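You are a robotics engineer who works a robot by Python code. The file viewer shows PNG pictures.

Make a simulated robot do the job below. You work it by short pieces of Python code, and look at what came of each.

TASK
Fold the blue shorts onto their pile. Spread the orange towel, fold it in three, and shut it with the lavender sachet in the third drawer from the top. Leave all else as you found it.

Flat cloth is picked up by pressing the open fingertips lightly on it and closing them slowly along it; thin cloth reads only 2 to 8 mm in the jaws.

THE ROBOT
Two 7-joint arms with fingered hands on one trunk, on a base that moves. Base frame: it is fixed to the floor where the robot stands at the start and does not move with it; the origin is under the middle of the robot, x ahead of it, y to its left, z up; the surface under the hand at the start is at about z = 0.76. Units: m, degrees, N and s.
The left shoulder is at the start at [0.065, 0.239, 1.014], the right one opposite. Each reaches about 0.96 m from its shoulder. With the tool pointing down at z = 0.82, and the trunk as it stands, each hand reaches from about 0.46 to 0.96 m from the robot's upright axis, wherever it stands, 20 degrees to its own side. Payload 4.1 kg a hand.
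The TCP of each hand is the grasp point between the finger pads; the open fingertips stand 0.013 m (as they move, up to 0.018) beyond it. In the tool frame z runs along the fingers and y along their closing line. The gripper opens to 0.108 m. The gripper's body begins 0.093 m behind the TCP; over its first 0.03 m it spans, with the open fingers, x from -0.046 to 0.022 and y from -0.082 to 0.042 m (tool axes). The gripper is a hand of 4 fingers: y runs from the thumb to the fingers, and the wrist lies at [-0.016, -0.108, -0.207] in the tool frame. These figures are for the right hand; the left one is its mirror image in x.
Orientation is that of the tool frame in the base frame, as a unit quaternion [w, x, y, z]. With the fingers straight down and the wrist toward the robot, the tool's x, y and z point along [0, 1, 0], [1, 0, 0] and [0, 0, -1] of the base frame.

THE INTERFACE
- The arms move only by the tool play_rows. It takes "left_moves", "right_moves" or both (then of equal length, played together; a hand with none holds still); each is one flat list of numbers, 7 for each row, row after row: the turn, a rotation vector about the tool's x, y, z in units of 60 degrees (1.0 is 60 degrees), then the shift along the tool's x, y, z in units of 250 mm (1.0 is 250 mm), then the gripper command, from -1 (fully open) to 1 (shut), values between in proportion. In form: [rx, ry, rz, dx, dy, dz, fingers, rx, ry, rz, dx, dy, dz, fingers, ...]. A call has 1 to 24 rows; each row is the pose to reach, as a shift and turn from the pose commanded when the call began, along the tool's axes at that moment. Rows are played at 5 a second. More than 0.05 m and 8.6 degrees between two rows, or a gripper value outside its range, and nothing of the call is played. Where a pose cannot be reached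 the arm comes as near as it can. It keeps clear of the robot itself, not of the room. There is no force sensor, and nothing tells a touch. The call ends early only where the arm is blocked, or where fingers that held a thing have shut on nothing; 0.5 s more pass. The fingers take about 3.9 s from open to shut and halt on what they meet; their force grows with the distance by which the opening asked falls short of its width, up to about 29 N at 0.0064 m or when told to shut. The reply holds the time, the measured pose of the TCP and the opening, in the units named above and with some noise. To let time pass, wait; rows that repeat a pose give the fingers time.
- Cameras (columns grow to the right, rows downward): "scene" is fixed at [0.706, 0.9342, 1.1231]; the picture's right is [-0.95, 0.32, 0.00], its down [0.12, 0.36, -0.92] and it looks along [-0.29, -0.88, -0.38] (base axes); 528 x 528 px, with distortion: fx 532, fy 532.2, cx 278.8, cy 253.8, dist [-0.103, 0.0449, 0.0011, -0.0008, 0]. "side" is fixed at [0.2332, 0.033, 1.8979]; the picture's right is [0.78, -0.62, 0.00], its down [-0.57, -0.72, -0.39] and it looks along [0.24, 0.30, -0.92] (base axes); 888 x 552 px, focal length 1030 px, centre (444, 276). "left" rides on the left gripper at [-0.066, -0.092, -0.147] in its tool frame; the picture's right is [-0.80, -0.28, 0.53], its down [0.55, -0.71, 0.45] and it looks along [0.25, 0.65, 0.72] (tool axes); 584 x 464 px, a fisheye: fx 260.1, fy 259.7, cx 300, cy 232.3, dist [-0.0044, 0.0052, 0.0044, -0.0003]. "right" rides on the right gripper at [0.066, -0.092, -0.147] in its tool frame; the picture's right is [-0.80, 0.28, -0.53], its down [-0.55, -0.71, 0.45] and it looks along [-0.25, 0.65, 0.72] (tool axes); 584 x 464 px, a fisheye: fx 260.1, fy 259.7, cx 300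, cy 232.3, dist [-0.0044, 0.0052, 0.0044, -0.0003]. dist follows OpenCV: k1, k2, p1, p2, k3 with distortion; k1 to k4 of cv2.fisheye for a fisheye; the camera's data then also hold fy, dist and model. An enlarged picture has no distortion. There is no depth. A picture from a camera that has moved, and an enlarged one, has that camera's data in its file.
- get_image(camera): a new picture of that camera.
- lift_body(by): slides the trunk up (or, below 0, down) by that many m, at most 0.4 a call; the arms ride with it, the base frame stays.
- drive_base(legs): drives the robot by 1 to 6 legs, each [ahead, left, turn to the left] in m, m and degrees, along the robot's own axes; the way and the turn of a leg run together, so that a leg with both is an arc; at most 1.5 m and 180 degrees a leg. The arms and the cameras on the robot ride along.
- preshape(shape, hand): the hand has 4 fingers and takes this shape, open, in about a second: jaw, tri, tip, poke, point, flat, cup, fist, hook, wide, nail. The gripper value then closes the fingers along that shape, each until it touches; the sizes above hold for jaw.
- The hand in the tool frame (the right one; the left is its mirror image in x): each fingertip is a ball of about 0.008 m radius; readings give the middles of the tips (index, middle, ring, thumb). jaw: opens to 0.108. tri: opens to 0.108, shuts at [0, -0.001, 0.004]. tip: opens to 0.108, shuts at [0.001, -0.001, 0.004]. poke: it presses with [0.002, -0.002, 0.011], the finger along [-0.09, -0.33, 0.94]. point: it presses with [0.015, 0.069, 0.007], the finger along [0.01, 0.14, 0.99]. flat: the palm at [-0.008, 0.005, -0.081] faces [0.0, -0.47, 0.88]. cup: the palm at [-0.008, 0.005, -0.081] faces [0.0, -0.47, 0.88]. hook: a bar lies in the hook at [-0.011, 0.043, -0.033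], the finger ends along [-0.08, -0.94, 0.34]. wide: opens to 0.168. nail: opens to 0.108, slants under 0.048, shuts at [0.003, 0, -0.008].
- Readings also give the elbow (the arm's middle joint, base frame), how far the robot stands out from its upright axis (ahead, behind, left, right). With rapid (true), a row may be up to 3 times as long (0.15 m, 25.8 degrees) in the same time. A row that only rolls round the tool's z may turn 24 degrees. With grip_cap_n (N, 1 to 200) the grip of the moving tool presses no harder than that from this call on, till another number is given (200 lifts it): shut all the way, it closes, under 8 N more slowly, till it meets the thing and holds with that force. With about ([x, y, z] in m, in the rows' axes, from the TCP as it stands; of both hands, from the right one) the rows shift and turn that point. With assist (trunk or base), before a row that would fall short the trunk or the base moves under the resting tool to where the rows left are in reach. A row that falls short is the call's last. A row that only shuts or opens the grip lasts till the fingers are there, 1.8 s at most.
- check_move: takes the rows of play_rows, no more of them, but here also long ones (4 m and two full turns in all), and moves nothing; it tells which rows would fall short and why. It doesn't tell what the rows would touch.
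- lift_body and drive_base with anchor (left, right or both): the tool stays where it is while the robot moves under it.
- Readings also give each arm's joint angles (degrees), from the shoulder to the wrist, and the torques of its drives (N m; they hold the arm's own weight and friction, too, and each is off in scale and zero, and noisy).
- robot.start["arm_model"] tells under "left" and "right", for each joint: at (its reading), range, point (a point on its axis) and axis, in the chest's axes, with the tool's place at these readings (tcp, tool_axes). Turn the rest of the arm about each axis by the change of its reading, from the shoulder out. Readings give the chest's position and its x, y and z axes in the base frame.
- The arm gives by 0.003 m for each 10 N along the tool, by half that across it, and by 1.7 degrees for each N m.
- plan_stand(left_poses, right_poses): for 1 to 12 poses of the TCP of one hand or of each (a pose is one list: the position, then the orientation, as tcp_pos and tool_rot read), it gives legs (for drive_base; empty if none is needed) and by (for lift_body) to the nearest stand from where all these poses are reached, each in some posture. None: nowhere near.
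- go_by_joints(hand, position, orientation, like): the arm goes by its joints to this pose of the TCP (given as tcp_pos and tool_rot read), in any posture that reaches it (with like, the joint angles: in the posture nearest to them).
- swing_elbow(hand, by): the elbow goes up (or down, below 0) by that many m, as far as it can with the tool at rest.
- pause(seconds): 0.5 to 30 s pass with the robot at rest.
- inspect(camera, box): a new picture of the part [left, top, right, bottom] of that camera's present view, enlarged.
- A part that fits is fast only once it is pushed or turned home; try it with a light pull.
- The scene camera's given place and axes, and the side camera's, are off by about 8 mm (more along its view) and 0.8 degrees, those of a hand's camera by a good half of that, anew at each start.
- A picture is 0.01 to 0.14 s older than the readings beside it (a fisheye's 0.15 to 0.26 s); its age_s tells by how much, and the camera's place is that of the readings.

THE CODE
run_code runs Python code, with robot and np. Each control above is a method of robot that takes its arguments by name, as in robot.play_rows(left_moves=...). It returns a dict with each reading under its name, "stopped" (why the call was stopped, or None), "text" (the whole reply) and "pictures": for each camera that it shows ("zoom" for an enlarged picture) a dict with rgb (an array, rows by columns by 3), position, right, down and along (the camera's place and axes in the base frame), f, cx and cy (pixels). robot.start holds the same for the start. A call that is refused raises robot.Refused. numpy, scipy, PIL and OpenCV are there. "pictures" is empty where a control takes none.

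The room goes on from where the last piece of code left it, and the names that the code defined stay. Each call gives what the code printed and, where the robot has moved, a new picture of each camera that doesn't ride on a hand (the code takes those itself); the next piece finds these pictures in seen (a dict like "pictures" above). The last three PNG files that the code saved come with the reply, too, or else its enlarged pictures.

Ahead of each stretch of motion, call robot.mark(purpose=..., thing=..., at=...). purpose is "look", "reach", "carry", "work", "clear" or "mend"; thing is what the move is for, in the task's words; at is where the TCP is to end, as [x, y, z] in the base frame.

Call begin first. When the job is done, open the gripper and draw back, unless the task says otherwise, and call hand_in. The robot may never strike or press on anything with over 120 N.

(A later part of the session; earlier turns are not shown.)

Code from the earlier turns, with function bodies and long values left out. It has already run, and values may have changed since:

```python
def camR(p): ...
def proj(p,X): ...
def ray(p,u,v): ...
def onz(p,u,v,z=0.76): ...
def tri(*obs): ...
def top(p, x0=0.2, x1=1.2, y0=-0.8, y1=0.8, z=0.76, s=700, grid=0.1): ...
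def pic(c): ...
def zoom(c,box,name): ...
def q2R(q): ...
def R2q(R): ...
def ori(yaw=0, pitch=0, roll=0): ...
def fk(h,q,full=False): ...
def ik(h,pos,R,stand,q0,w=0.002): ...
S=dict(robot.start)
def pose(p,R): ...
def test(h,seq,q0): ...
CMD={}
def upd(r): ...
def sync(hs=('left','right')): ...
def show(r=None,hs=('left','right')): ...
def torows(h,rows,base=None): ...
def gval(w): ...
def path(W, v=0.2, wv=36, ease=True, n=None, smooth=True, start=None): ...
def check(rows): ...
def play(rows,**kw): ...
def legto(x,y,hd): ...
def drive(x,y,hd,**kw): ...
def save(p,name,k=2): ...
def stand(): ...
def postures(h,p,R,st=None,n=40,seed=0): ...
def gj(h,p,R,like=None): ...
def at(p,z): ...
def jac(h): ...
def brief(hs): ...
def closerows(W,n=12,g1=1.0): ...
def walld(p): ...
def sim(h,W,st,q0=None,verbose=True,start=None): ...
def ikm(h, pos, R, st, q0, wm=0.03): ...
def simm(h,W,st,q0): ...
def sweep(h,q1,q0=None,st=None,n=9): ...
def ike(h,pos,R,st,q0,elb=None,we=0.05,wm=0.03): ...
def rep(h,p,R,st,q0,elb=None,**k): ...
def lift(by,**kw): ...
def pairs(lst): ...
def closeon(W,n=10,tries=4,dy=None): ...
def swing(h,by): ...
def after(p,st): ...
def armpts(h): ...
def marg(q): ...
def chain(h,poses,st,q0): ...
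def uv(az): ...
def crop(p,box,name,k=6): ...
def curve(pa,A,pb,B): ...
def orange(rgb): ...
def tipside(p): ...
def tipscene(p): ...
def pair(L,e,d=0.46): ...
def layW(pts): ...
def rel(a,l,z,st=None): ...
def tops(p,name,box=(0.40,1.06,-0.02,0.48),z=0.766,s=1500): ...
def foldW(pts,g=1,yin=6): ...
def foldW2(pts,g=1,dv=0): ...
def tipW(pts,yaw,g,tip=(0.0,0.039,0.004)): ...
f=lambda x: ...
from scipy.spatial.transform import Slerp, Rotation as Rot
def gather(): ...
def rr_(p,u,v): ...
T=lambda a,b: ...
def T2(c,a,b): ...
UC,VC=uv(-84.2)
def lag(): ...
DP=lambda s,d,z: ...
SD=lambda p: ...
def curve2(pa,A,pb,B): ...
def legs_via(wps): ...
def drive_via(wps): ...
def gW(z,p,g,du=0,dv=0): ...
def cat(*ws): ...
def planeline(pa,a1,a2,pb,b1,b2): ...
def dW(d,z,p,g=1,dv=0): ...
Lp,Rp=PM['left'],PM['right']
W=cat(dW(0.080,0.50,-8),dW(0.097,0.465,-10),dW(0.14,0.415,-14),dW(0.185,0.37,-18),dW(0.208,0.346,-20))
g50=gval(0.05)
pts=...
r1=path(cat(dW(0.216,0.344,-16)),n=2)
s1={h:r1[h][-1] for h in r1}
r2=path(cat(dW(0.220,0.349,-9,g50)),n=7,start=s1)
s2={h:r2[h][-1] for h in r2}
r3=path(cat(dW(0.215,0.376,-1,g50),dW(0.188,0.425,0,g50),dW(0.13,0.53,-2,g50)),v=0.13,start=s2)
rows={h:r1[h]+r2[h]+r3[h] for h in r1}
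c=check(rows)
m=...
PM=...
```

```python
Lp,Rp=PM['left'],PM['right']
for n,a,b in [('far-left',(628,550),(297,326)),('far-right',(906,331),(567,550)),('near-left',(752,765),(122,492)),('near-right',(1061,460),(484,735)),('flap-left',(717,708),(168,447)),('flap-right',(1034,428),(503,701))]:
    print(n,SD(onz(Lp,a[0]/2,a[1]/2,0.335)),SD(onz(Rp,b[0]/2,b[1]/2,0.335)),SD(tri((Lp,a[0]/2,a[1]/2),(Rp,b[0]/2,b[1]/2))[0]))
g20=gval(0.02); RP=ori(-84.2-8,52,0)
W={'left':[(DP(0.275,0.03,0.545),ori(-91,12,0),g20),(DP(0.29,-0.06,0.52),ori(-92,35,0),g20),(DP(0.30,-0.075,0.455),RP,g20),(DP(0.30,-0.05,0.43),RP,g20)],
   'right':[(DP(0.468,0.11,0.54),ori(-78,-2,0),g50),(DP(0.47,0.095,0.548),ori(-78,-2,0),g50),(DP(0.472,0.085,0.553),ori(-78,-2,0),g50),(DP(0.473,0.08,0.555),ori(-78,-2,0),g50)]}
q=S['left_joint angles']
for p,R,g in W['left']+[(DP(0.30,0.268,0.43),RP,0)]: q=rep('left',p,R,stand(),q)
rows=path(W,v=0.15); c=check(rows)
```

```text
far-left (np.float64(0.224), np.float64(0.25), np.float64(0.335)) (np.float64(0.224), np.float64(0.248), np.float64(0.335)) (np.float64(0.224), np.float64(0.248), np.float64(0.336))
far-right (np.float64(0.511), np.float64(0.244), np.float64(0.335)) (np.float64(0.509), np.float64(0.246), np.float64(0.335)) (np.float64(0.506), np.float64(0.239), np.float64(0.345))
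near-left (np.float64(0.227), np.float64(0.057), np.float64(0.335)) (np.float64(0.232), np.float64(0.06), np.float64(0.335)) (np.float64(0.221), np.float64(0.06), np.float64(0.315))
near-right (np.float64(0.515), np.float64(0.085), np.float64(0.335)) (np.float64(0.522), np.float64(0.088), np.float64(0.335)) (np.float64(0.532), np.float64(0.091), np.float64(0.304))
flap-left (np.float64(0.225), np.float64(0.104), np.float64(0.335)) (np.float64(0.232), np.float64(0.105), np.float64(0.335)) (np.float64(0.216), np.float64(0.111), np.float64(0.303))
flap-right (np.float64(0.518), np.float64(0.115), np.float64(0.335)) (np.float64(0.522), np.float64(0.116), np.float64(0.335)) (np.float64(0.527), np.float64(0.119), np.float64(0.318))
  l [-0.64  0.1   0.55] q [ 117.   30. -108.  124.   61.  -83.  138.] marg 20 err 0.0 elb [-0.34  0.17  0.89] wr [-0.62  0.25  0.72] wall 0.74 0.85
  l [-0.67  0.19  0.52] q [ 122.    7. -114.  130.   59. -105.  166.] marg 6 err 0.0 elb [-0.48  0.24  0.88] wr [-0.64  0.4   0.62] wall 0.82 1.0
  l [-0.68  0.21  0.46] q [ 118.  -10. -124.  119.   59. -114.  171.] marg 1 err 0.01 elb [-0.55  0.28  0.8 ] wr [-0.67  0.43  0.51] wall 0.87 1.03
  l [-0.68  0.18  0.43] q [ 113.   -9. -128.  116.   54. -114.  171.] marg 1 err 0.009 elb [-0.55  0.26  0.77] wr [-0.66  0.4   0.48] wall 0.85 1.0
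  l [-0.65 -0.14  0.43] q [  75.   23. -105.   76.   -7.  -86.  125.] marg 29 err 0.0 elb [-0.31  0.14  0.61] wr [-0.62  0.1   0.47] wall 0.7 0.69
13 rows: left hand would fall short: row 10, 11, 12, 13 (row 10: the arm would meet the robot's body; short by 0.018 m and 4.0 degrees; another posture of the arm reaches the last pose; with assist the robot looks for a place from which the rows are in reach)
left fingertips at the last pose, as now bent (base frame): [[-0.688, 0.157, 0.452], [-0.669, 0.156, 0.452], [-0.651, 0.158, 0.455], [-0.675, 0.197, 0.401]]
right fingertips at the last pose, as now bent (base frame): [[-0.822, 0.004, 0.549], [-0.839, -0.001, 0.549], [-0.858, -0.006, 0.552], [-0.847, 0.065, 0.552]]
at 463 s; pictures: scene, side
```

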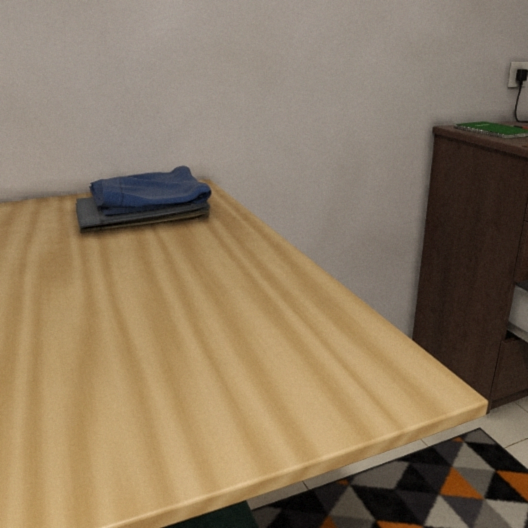

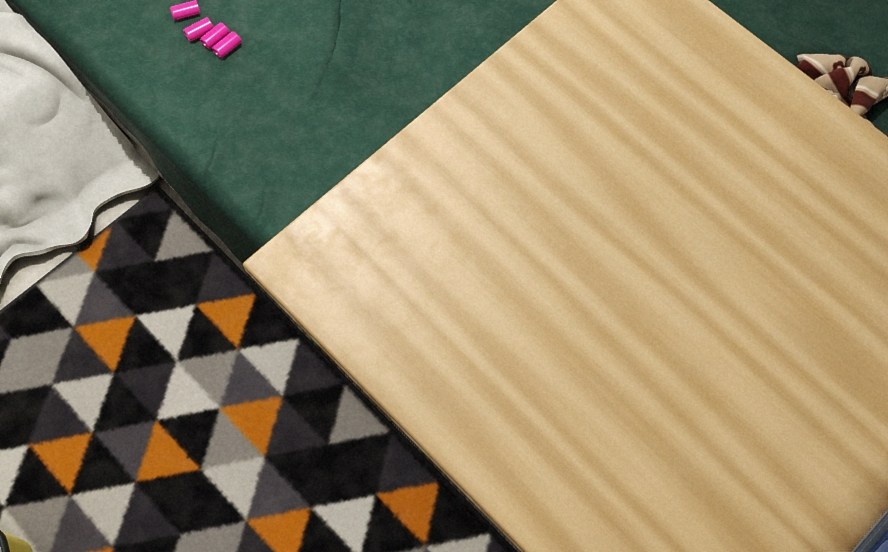

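```python
def tilt(spin,t,az=-84.2): return Rot.from_rotvec(-np.radians(t)*VC)*ori(az+spin,0,0)
print(tilt(0,50).apply([0,0,1]))
for spin,t,s_ in [(-50,50,0.28),(-70,55,0.28),(-85,60,0.28)]:
    RP=tilt(spin,t)
    W['left']=[(DP(0.272,0.03,0.545),tilt(-6+0.3*(spin+6),0.25*t),g20),(DP(s_,-0.06,0.52),tilt(-6+0.75*(spin+6),0.7*t),g20),(DP(s_,-0.07,0.46),RP,g20),(DP(s_,-0.05,0.435),RP,g20)]
    print(spin,t); q=S['left_joint angles']
    for p,R,g in W['left'][1:]+[(DP(s_,0.268,0.435),RP,0)]: q=rep('left',p,R,stand(),q)
    rows=path(W,v=0.15); c=check(rows)
```

```text
[ 0.07741361 -0.76212284 -0.64278761]
-50 50
  l [-0.66  0.19  0.52] q [ 126.   13. -121.  136.   41.  -91.  137.] marg 8 err 0.0 elb [-0.44  0.23  0.91] wr [-0.6   0.38  0.64] wall 0.81 0.97
  l [-0.66  0.2   0.46] q [ 125.   -4. -132.  132.   36. -100.  140.] marg 12 err 0.0 elb [-0.53  0.28  0.86] wr [-0.59  0.41  0.55] wall 0.86 1.0
  l [-0.66  0.18  0.44] q [ 118.   -2. -135.  129.   30. -102.  136.] marg 12 err 0.0 elb [-0.51  0.24  0.82] wr [-0.58  0.39  0.52] wall 0.82 0.98
  l [-0.63 -0.13  0.44] q [  81.   35. -109.   87.   -8.  -61.   89.] marg 38 err 0.0 elb [-0.25  0.12  0.67] wr [-0.55  0.07  0.52] wall 0.67 0.66
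14 rows: every row is in reach
left fingertips at the last pose, as now bent (base frame): [[-0.687, 0.166, 0.442], [-0.674, 0.158, 0.453], [-0.663, 0.153, 0.467], [-0.632, 0.194, 0.418]]
right fingertips at the last pose, as now bent (base frame): [[-0.822, 0.004, 0.549], [-0.839, -0.001, 0.549], [-0.858, -0.006, 0.552], [-0.847, 0.065, 0.552]]
-70 55
  l [-0.66  0.19  0.52] q [ 119.   19. -119.  137.   30.  -92.  118.] marg 7 err 0.0 elb [-0.41  0.19  0.88] wr [-0.58  0.37  0.65] wall 0.76 0.96
  l [-0.66  0.2   0.46] q [ 116.    5. -130.  133.   21. -100.  109.] marg 11 err 0.0 elb [-0.48  0.22  0.83] wr [-0.57  0.4   0.56] wall 0.79 0.98
  l [-0.66  0.18  0.44] q [ 105.   10. -129.  129.   13. -102.  100.] marg 13 err 0.0 elb [-0.44  0.17  0.77] wr [-0.57  0.38  0.53] wall 0.75 0.96
  l [-0.63 -0.13  0.44] q [  80.   37. -107.   88.   -9.  -50.   69.] marg 40 err 0.0 elb [-0.23  0.12  0.67] wr [-0.54  0.06  0.53] wall 0.67 0.65
15 rows: every row is in reach
left fingertips at the last pose, as now bent (base frame): [[-0.691, 0.173, 0.434], [-0.683, 0.164, 0.448], [-0.678, 0.157, 0.465], [-0.627, 0.187, 0.425]]
right fingertips at the last pose, as now bent (base frame): [[-0.822, 0.004, 0.549], [-0.839, -0.001, 0.549], [-0.858, -0.006, 0.552], [-0.847, 0.065, 0.552]]
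-85 60
  l [-0.66  0.19  0.52] q [ 112.   23. -115.  137.   24.  -92.   99.] marg 7 err 0.0 elb [-0.38  0.17  0.85] wr [-0.57  0.37  0.65] wall 0.73 0.95
  l [-0.66  0.2   0.46] q [ 108.   11. -125.  133.   15.  -98.   83.] marg 11 err 0.0 elb [-0.44  0.18  0.8 ] wr [-0.57  0.39  0.57] wall 0.75 0.98
  l [-0.66  0.18  0.44] q [  94.   16. -121.  128.    5.  -99.   70.] marg 16 err 0.0 elb [-0.39  0.14  0.72] wr [-0.57  0.37  0.54] wall 0.71 0.96
  l [-0.63 -0.13  0.44] q [  79.   38. -104.   88.   -6.  -45.   49.] marg 43 err 0.0 elb [-0.23  0.12  0.67] wr [-0.53  0.06  0.54] wall 0.67 0.64
17 rows: every row is in reach
left fingertips at the last pose, as now bent (base frame): [[-0.691, 0.177, 0.427], [-0.688, 0.168, 0.443], [-0.687, 0.163, 0.461], [-0.625, 0.182, 0.433]]
right fingertips at the last pose, as now bent (base frame): [[-0.822, 0.004, 0.549], [-0.839, -0.001, 0.549], [-0.858, -0.006, 0.552], [-0.847, 0.065, 0.552]]
at 463 s; pictures: scene, side
```

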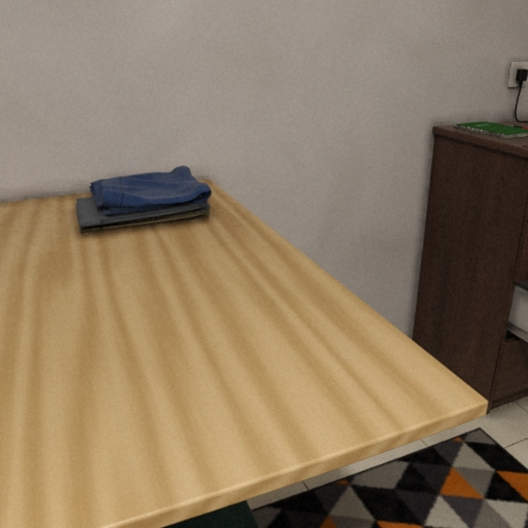

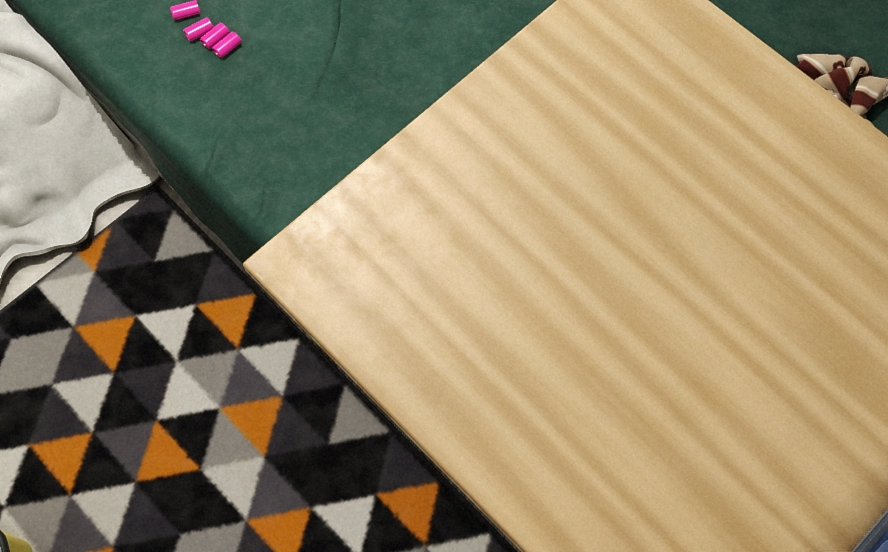

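```python
spin,t,s_=-58,60,0.29; RP=tilt(spin,t)
W['left']=[(DP(0.272,0.03,0.545),tilt(-6+0.3*(spin+6),0.25*t),g20),(DP(s_,-0.06,0.525),tilt(-6+0.75*(spin+6),0.7*t),g20),(DP(s_,-0.075,0.46),RP,g20),(DP(s_,-0.058,0.428),RP,g20)]
rows=path(W,v=0.15); c=check(rows)
if 'short' not in c['text']:
    robot.mark(purpose='reach',thing='front of the third drawer',at=list(W['left'][-1][0]))
    play(rows); brief(['left','right']); print(S['left_elbow'],S['right_elbow'])
    rows=path({'left':[(DP(s_,0.24,0.428),RP,g20)]},v=0.085); c=check(rows)
    PN={c_:pic(c_) for c_ in ['left','right']}
    save(PN['left'],'a.png'); save(PN['right'],'b.png')
```

```text
15 rows: every row is in reach
left fingertips at the last pose, as now bent (base frame): [[-0.7, 0.177, 0.433], [-0.689, 0.17, 0.447], [-0.68, 0.166, 0.463], [-0.64, 0.196, 0.413]]
right fingertips at the last pose, as now bent (base frame): [[-0.822, 0.004, 0.549], [-0.839, -0.001, 0.549], [-0.858, -0.006, 0.552], [-0.847, 0.065, 0.552]]
l cmd [-0.6684  0.1895  0.428 ] d [-0.8 -0.7 -0.9] ang [ 0.  -0.1  0.1] w 0.021 tipz [3.8, 4.0, 0.0, 3.5] tipy [17.8, 17.0, 17.7, -19.0] tq [16.28, 12.81, 5.25, 1.76, -1.07, -1.33, 0.35]
r cmd [-0.8365  0.0337  0.555 ] d [-1.  -0.8 -0.8] ang [-0.2  0.1 -0.2] w 0.0487 tipz [4.0, 3.9, 1.9, 2.6] tipy [32.2, 32.9, 35.0, -33.8] tq [20.45, 6.57, 11.2, 0.59, -1.4, 0.71, 0.25]
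[-0.491, 0.203, 0.756] [-1.027, 0.429, 0.759]
20 rows: every row is in reach
left fingertips at the last pose, as now bent (base frame): [[-0.658, -0.115, 0.427], [-0.646, -0.121, 0.44], [-0.638, -0.125, 0.455], [-0.622, -0.105, 0.418]]
at 466 s; pictures: scene, side, a.png, b.png
```

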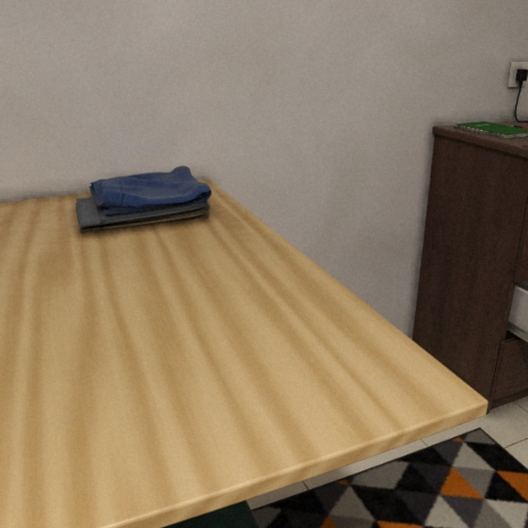

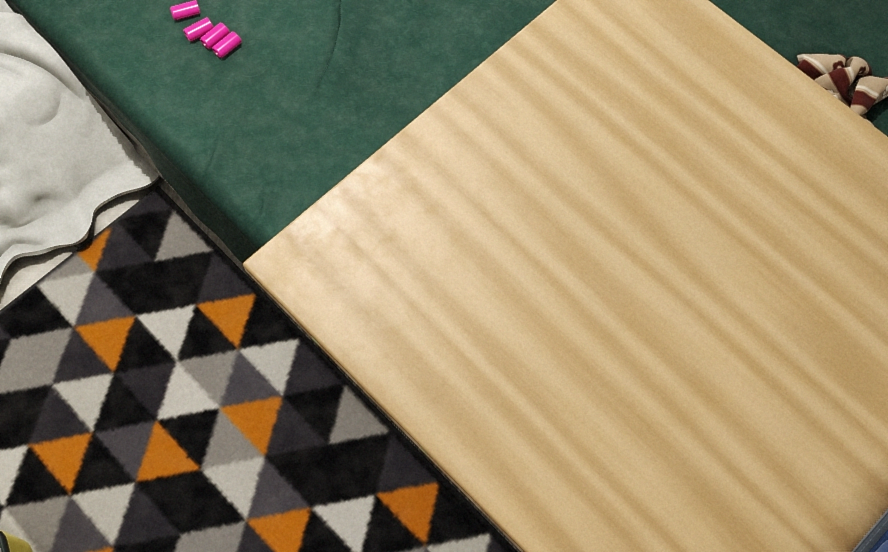

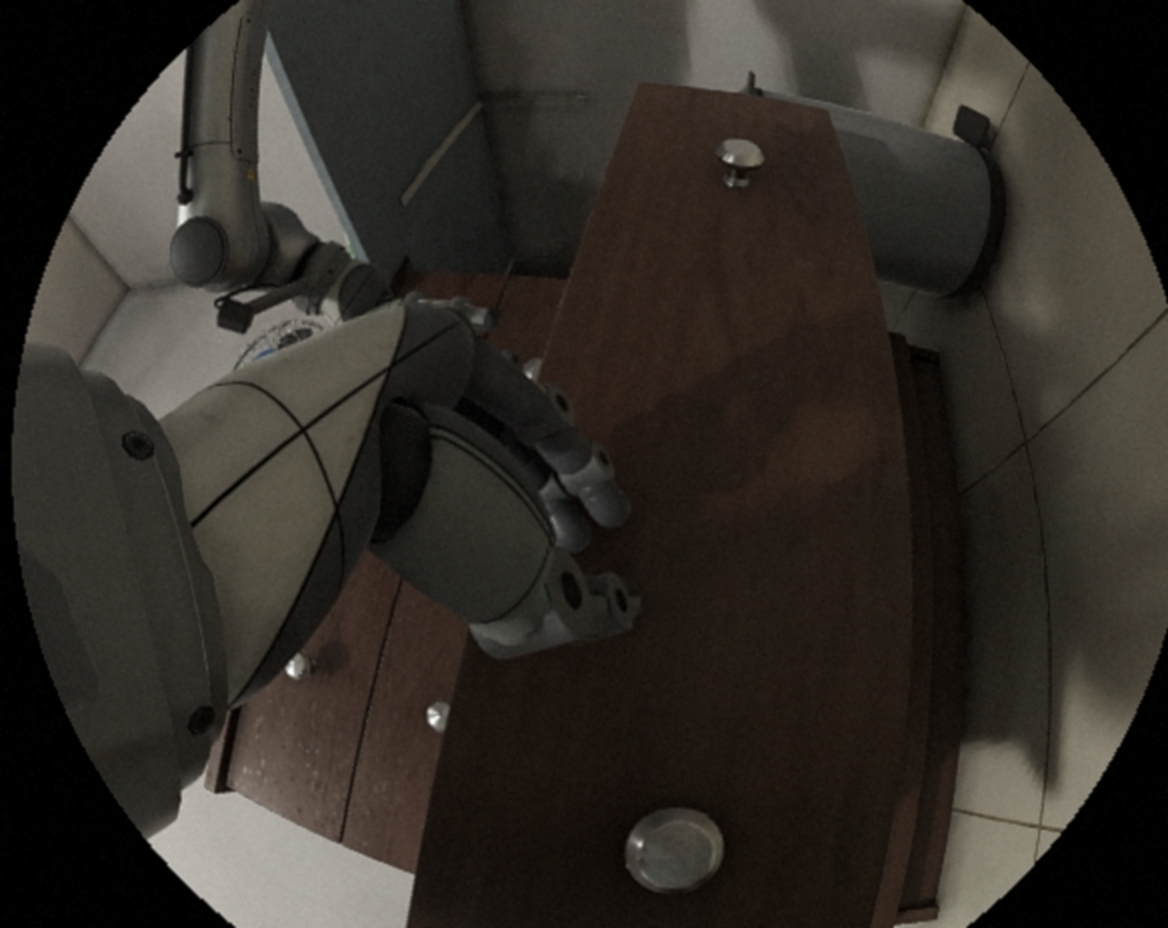

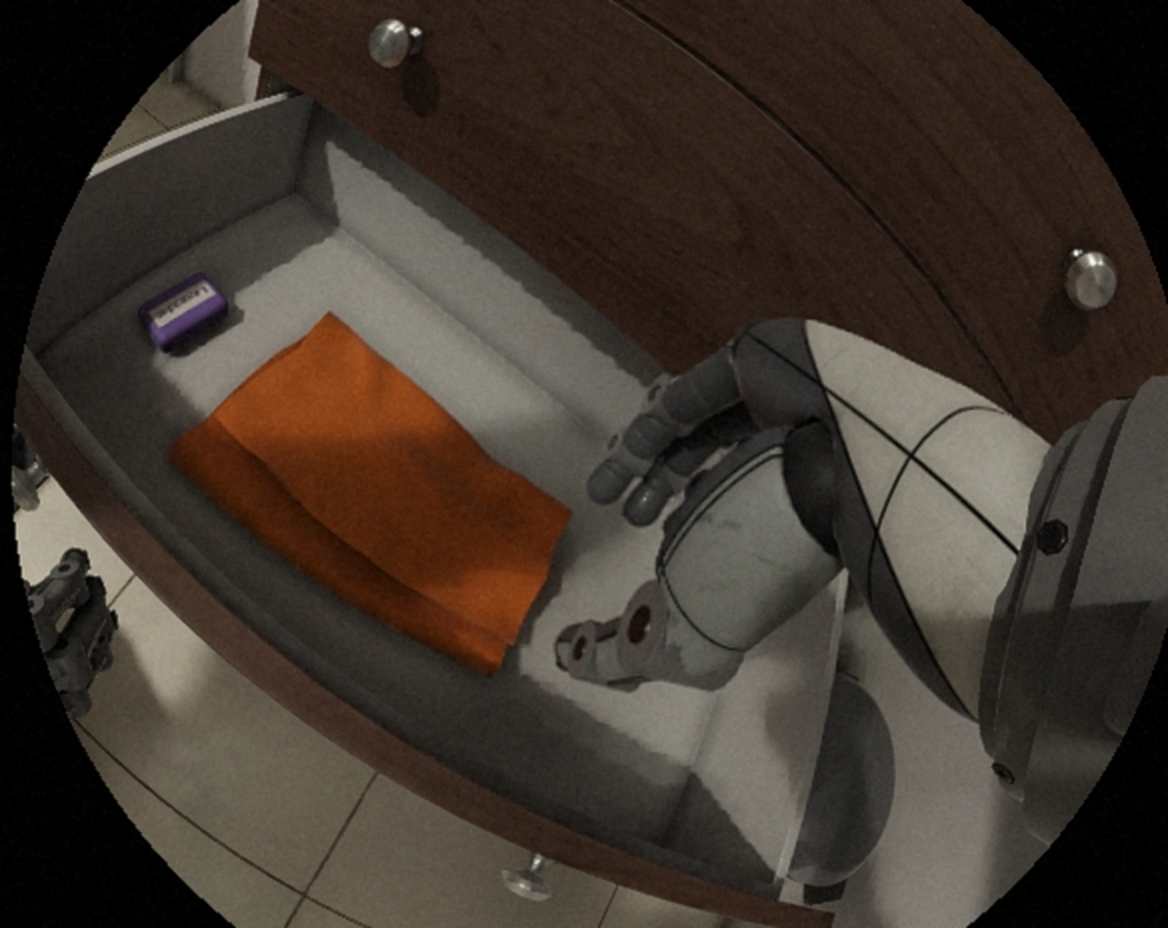

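```python
def lagL():
    d=np.array(S['left_tcp_pos'])-np.array(CMD['left'][0]); return round(float(d@UC*1000),1),round(float(d@VC*1000),1),round(float(d[2]*1000),1)
robot.mark(purpose='work',thing='third drawer',at=list(DP(s_,0.265,0.428)))
play(rows); print(lagL(),S['stopped']); brief(['left'])
PN={c_:pic(c_) for c_ in ['left','right']}
save(PN['left'],'a.png'); save(PN['right'],'b.png'); ZC=zoom('scene',[448,230,528,410],'c.png')
```

```text
(-0.1, -1.1, -0.5) None
l cmd [-0.6383 -0.1069  0.428 ] d [-1.1 -0.1 -0.5] ang [-0.  -0.2 -0.2] w 0.0214 tipz [3.8, 4.0, -0.1, 3.5] tipy [17.8, 17.0, 18.5, -19.0] tq [22.34, 14.73, 7.15, -1.46, -0.07, -1.64, 0.3]
at 471 s; pictures: scene, side, a.png, b.png, c.png
```

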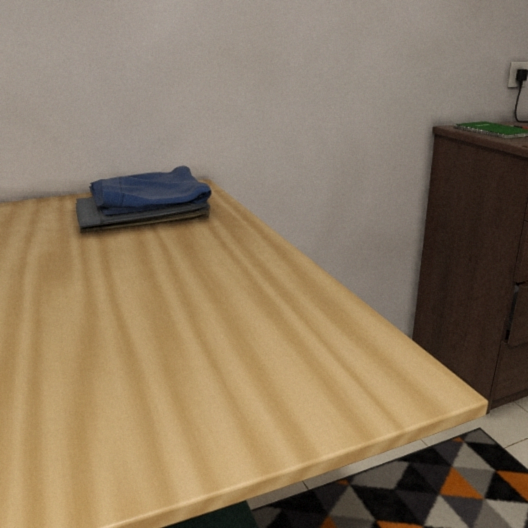

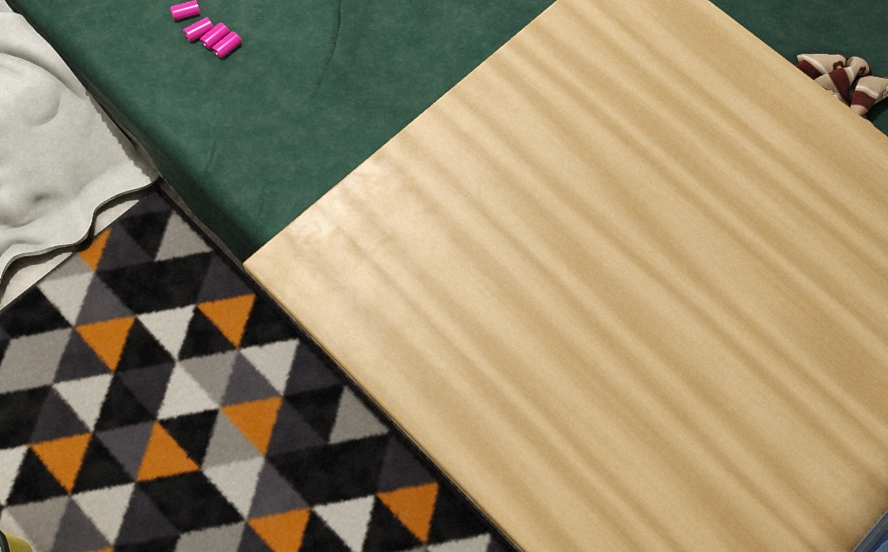

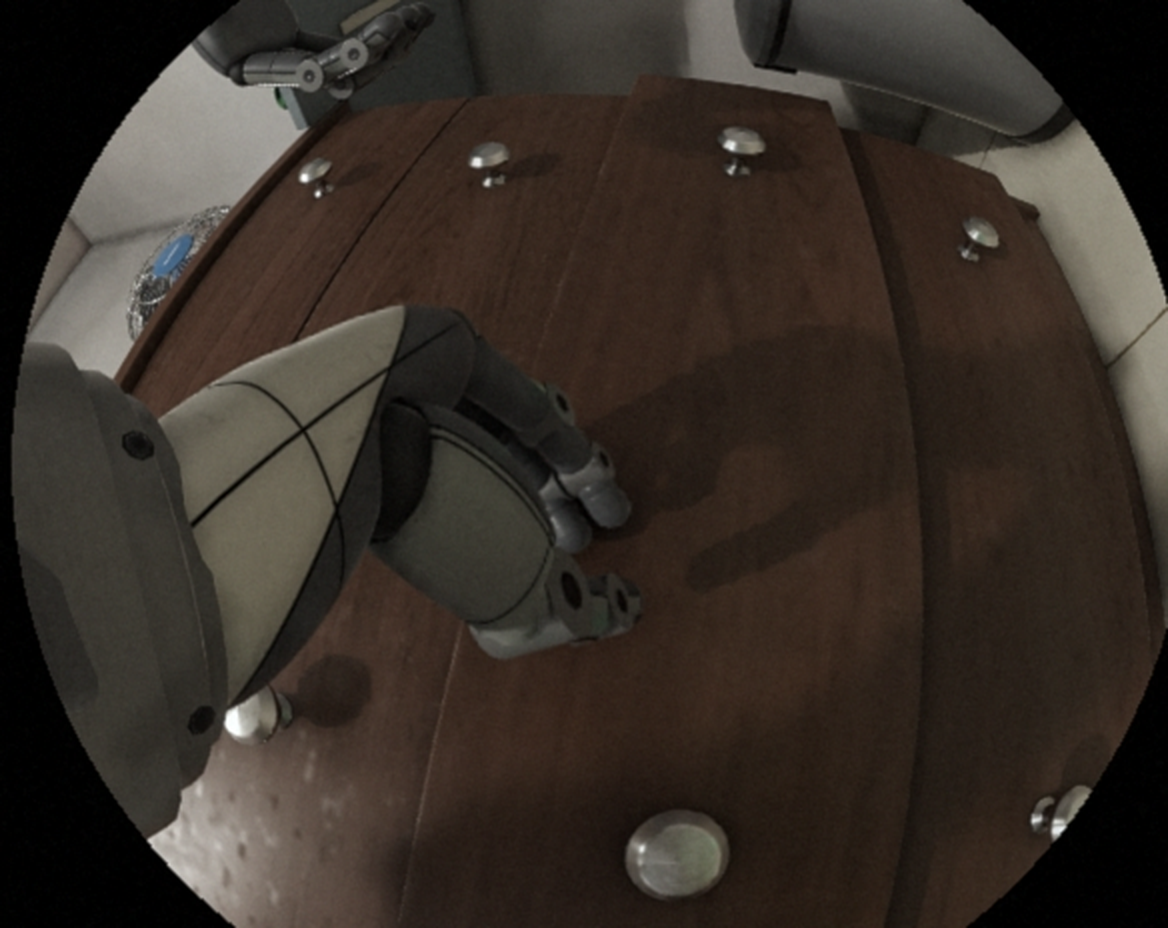

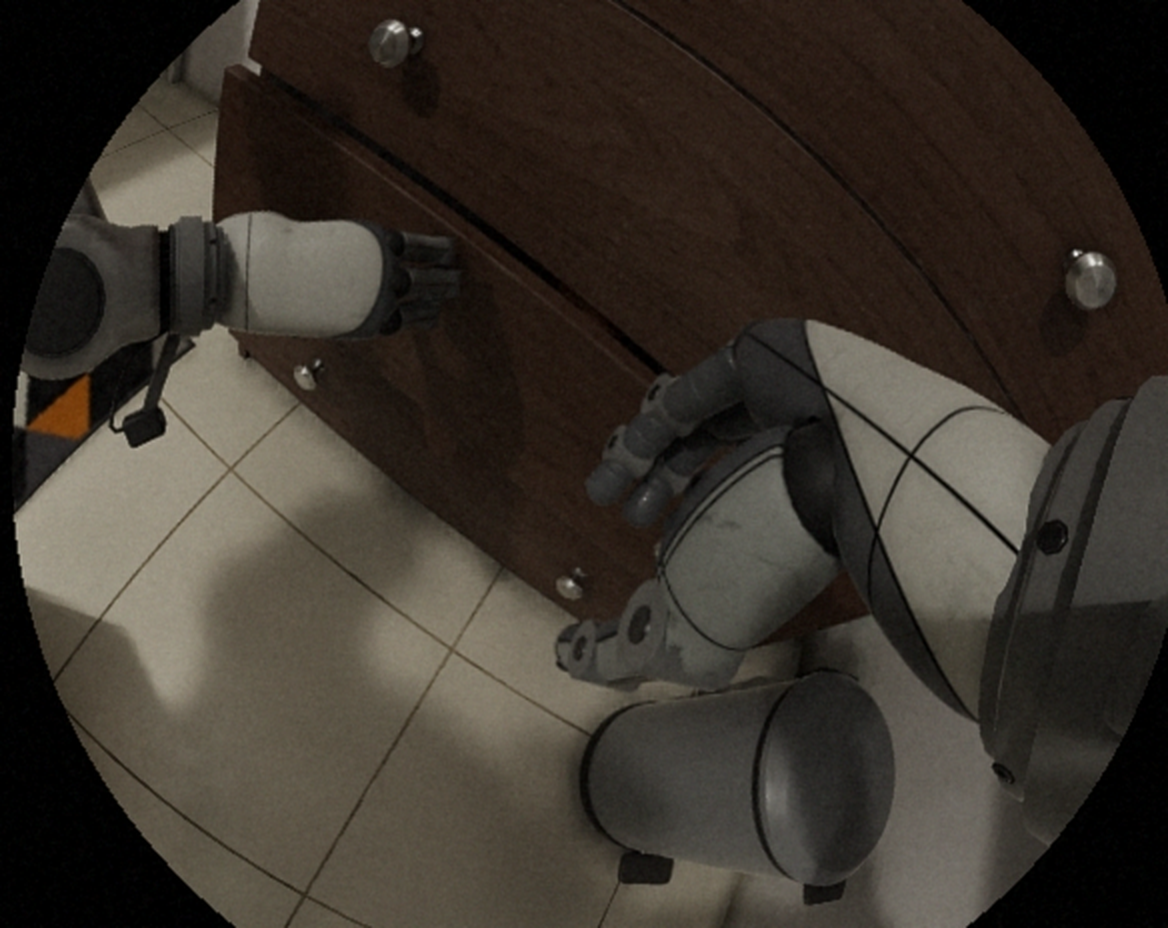

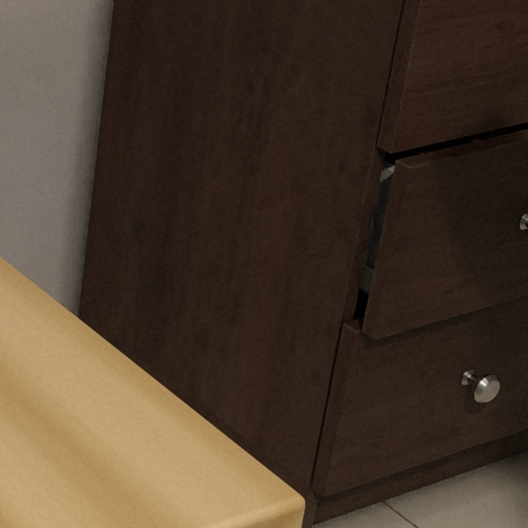

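```python
for d_,n_ in [(0.262,3),(0.267,1),(0.272,1),(0.276,1)]:
    play(path({'left':[(DP(s_,d_,0.428),RP,g20)]},n=n_,ease=False)); l=lagL(); print(d_,l,S['stopped'],S['left_fingertips'][2],S['left_joint torques'])
    if l[0]<-3.5 or S['stopped']: break
ZC=zoom('scene',[448,230,528,410],'c.png')
PN={c_:pic(c_) for c_ in ['left','right']}
save(PN['left'],'a.png'); save(PN['right'],'b.png')
```

```text
0.262 (1.3, -0.4, -1.0) None [0.0279, 0.018, -0.0001] [21.89, 12.07, 7.73, -0.78, -0.41, -1.19, 0.39]
0.267 (-1.5, -2.0, -0.1) None [0.0267, 0.0157, -0.0004] [22.4, 17.46, 6.86, -2.61, 0.32, -1.92, 0.33]
0.272 (-5.1, -3.3, 0.0) None [0.0276, 0.0147, -0.0021] [21.87, 23.56, 5.87, -5.4, 1.98, -3.07, 0.19]
at 473 s; pictures: scene, side, c.png, a.png, b.png
```

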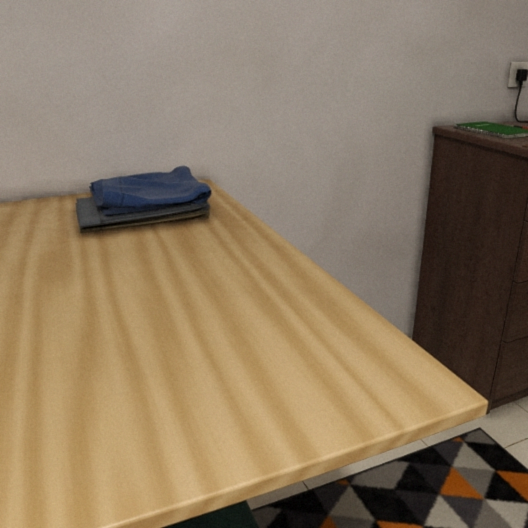

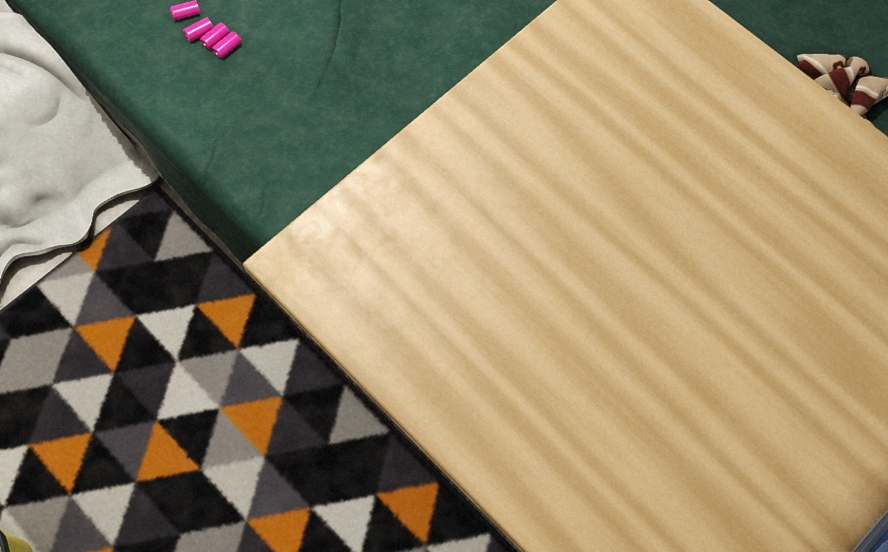

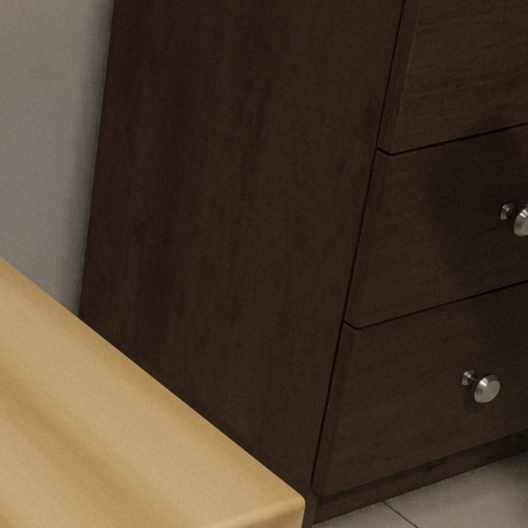

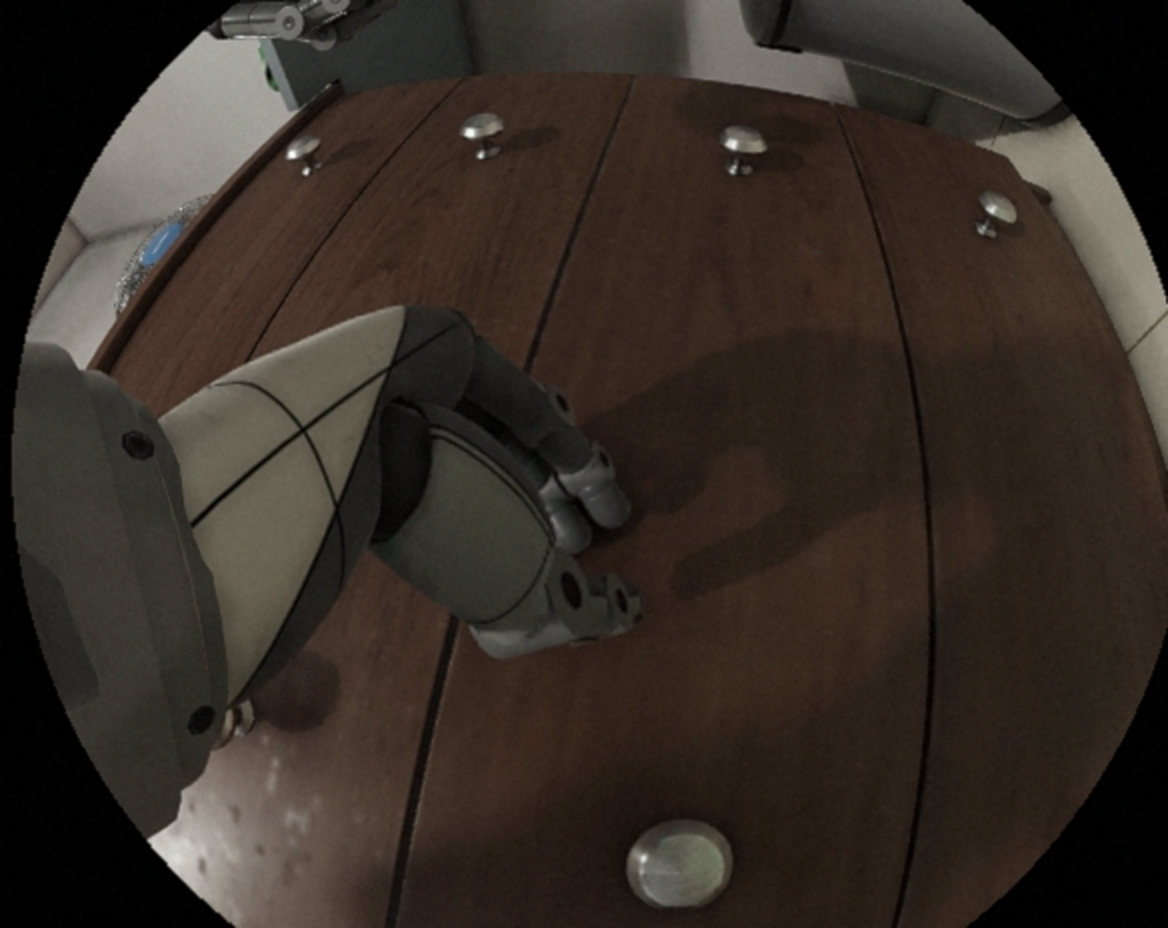

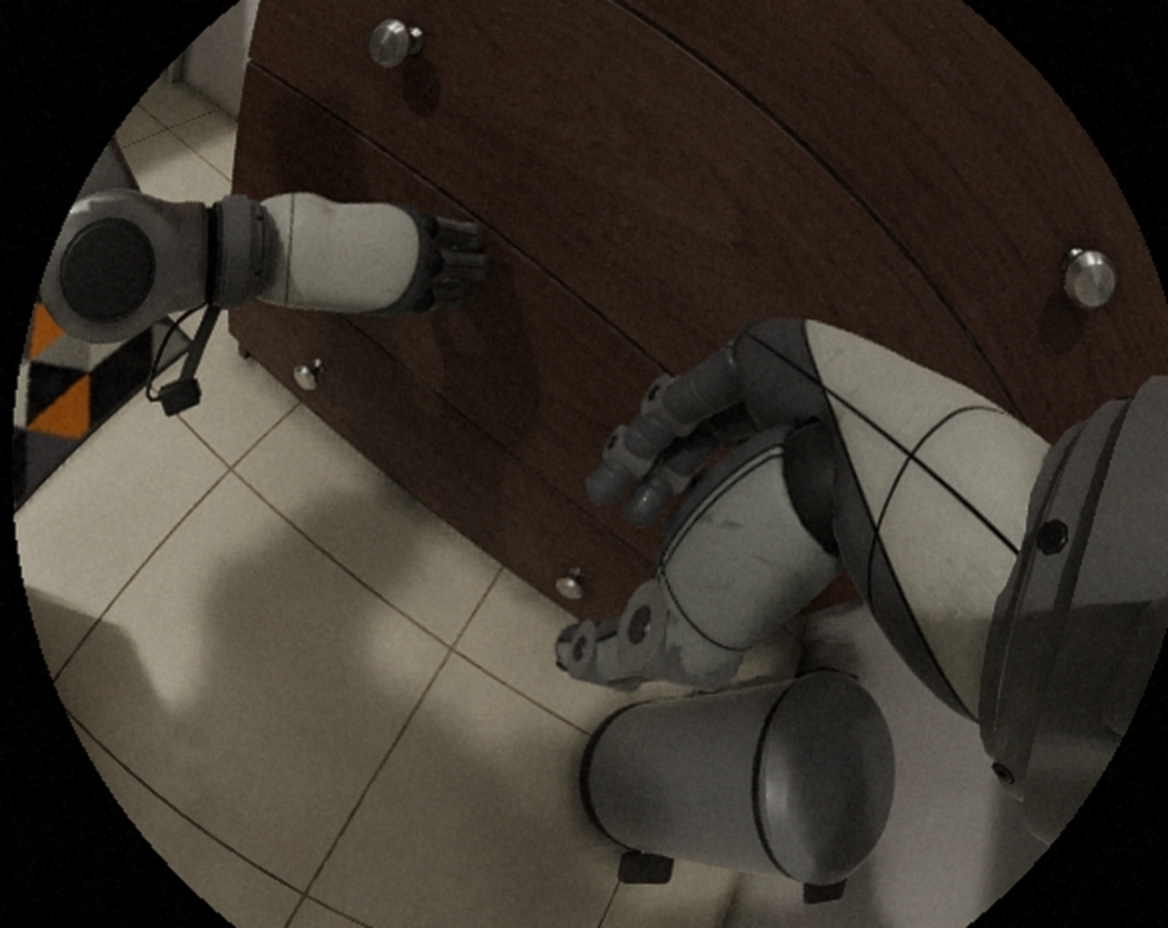

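```python
pr,Rr=np.array(CMD['right'][0]),CMD['right'][1]
W={'left':[(DP(s_,0.22,0.43),RP,g20),(DP(0.24,0.06,0.47),RP,-1)],'right':[(pr,Rr,gval(0.07)),(pr,Rr,-1)]}
rows=path(W,v=0.11); c=check(rows)
if 'short' not in c['text']:
    robot.mark(purpose='clear',thing='third drawer',at=list(W['left'][-1][0]))
    play(rows); show()
ZC=zoom('scene',[448,230,528,410],'a.png'); ZP=zoom('scene',[65,130,225,260],'b.png')
PN={c_:pic(c_) for c_ in ['left','right']}
save(PN['right'],'c.png')
```

```text
13 rows: every row is in reach
left fingertips at the last pose, as now bent (base frame): [[-0.627, 0.069, 0.469], [-0.615, 0.063, 0.482], [-0.604, 0.062, 0.497], [-0.591, 0.08, 0.459]]
right fingertips at the last pose, as now bent (base frame): [[-0.822, 0.004, 0.549], [-0.839, -0.001, 0.549], [-0.858, -0.006, 0.552], [-0.847, 0.065, 0.552]]
t 476.3 stopped None base [-0.4595, 0.6579, -106.0] chest [-0.4682, 0.6574, 0.6939]
  left [-0.607   0.0762  0.4686] cmd [-0.6067  0.0772  0.47  ] dang 0.11 w 0.0738 q [90.5, 32.0, -122.8, 124.6, -10.2, -100.2, 88.2] elb [-0.29, 0.123, 0.721]
    tips [[-0.0091, 0.0446, 0.0043], [0.0088, 0.0451, 0.0043], [0.0273, 0.0463, 0.0015], [0.0046, -0.0447, 0.0031]] tq [18.89, 10.47, 7.29, 2.12, -1.3, -1.14, 0.32]
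  right [-0.8372  0.0329  0.5536] cmd [-0.8365  0.0337  0.555 ] dang 0.27 w 0.1037 q [82.8, 63.6, -74.0, 107.2, 74.6, -58.9, 39.3] elb [-1.027, 0.429, 0.76]
    tips [[0.0077, 0.0584, 0.0038], [-0.0097, 0.06, 0.0038], [-0.0281, 0.0614, 0.0002], [-0.0076, -0.0609, 0.0014]] tq [21.2, 6.78, 11.46, 0.4, -1.4, 0.73, 0.16]
at 477 s; pictures: scene, side, a.png, b.png, c.png
```

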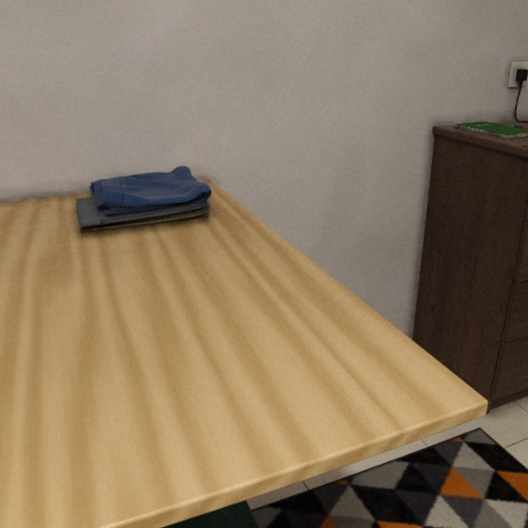

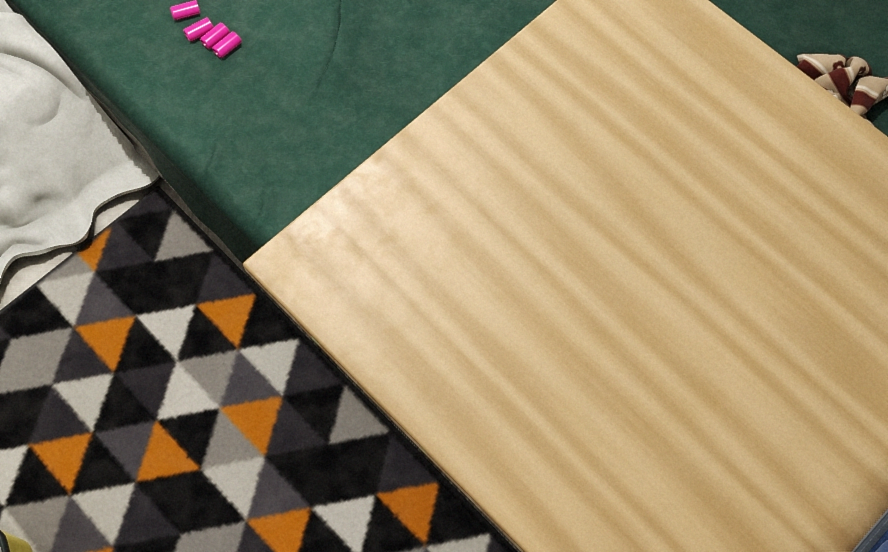

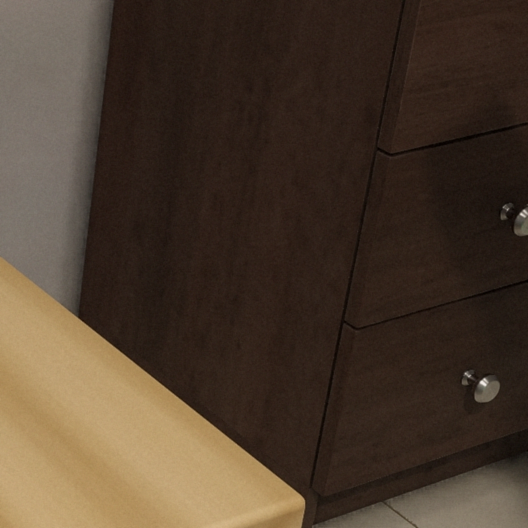

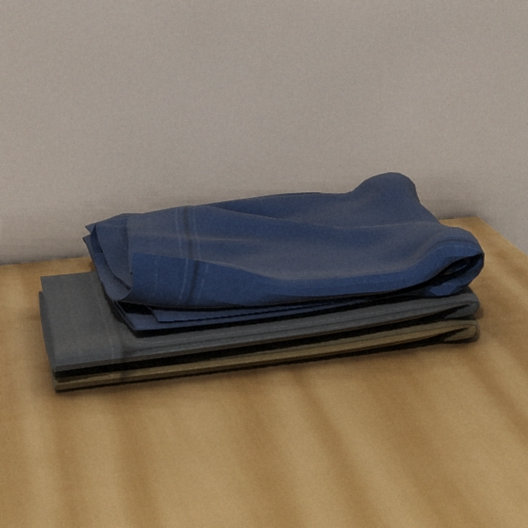

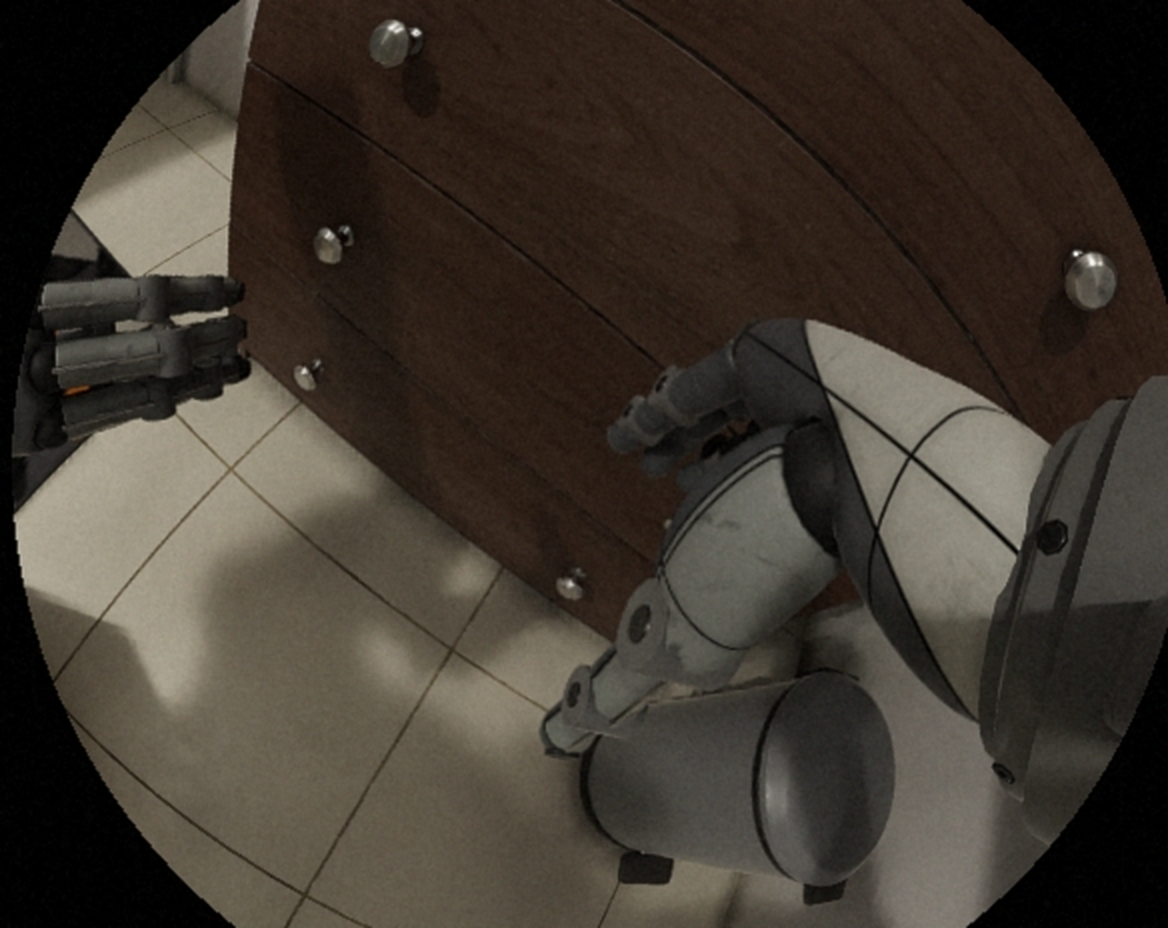

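Request:
hand_in()

```text
Handed in.
```

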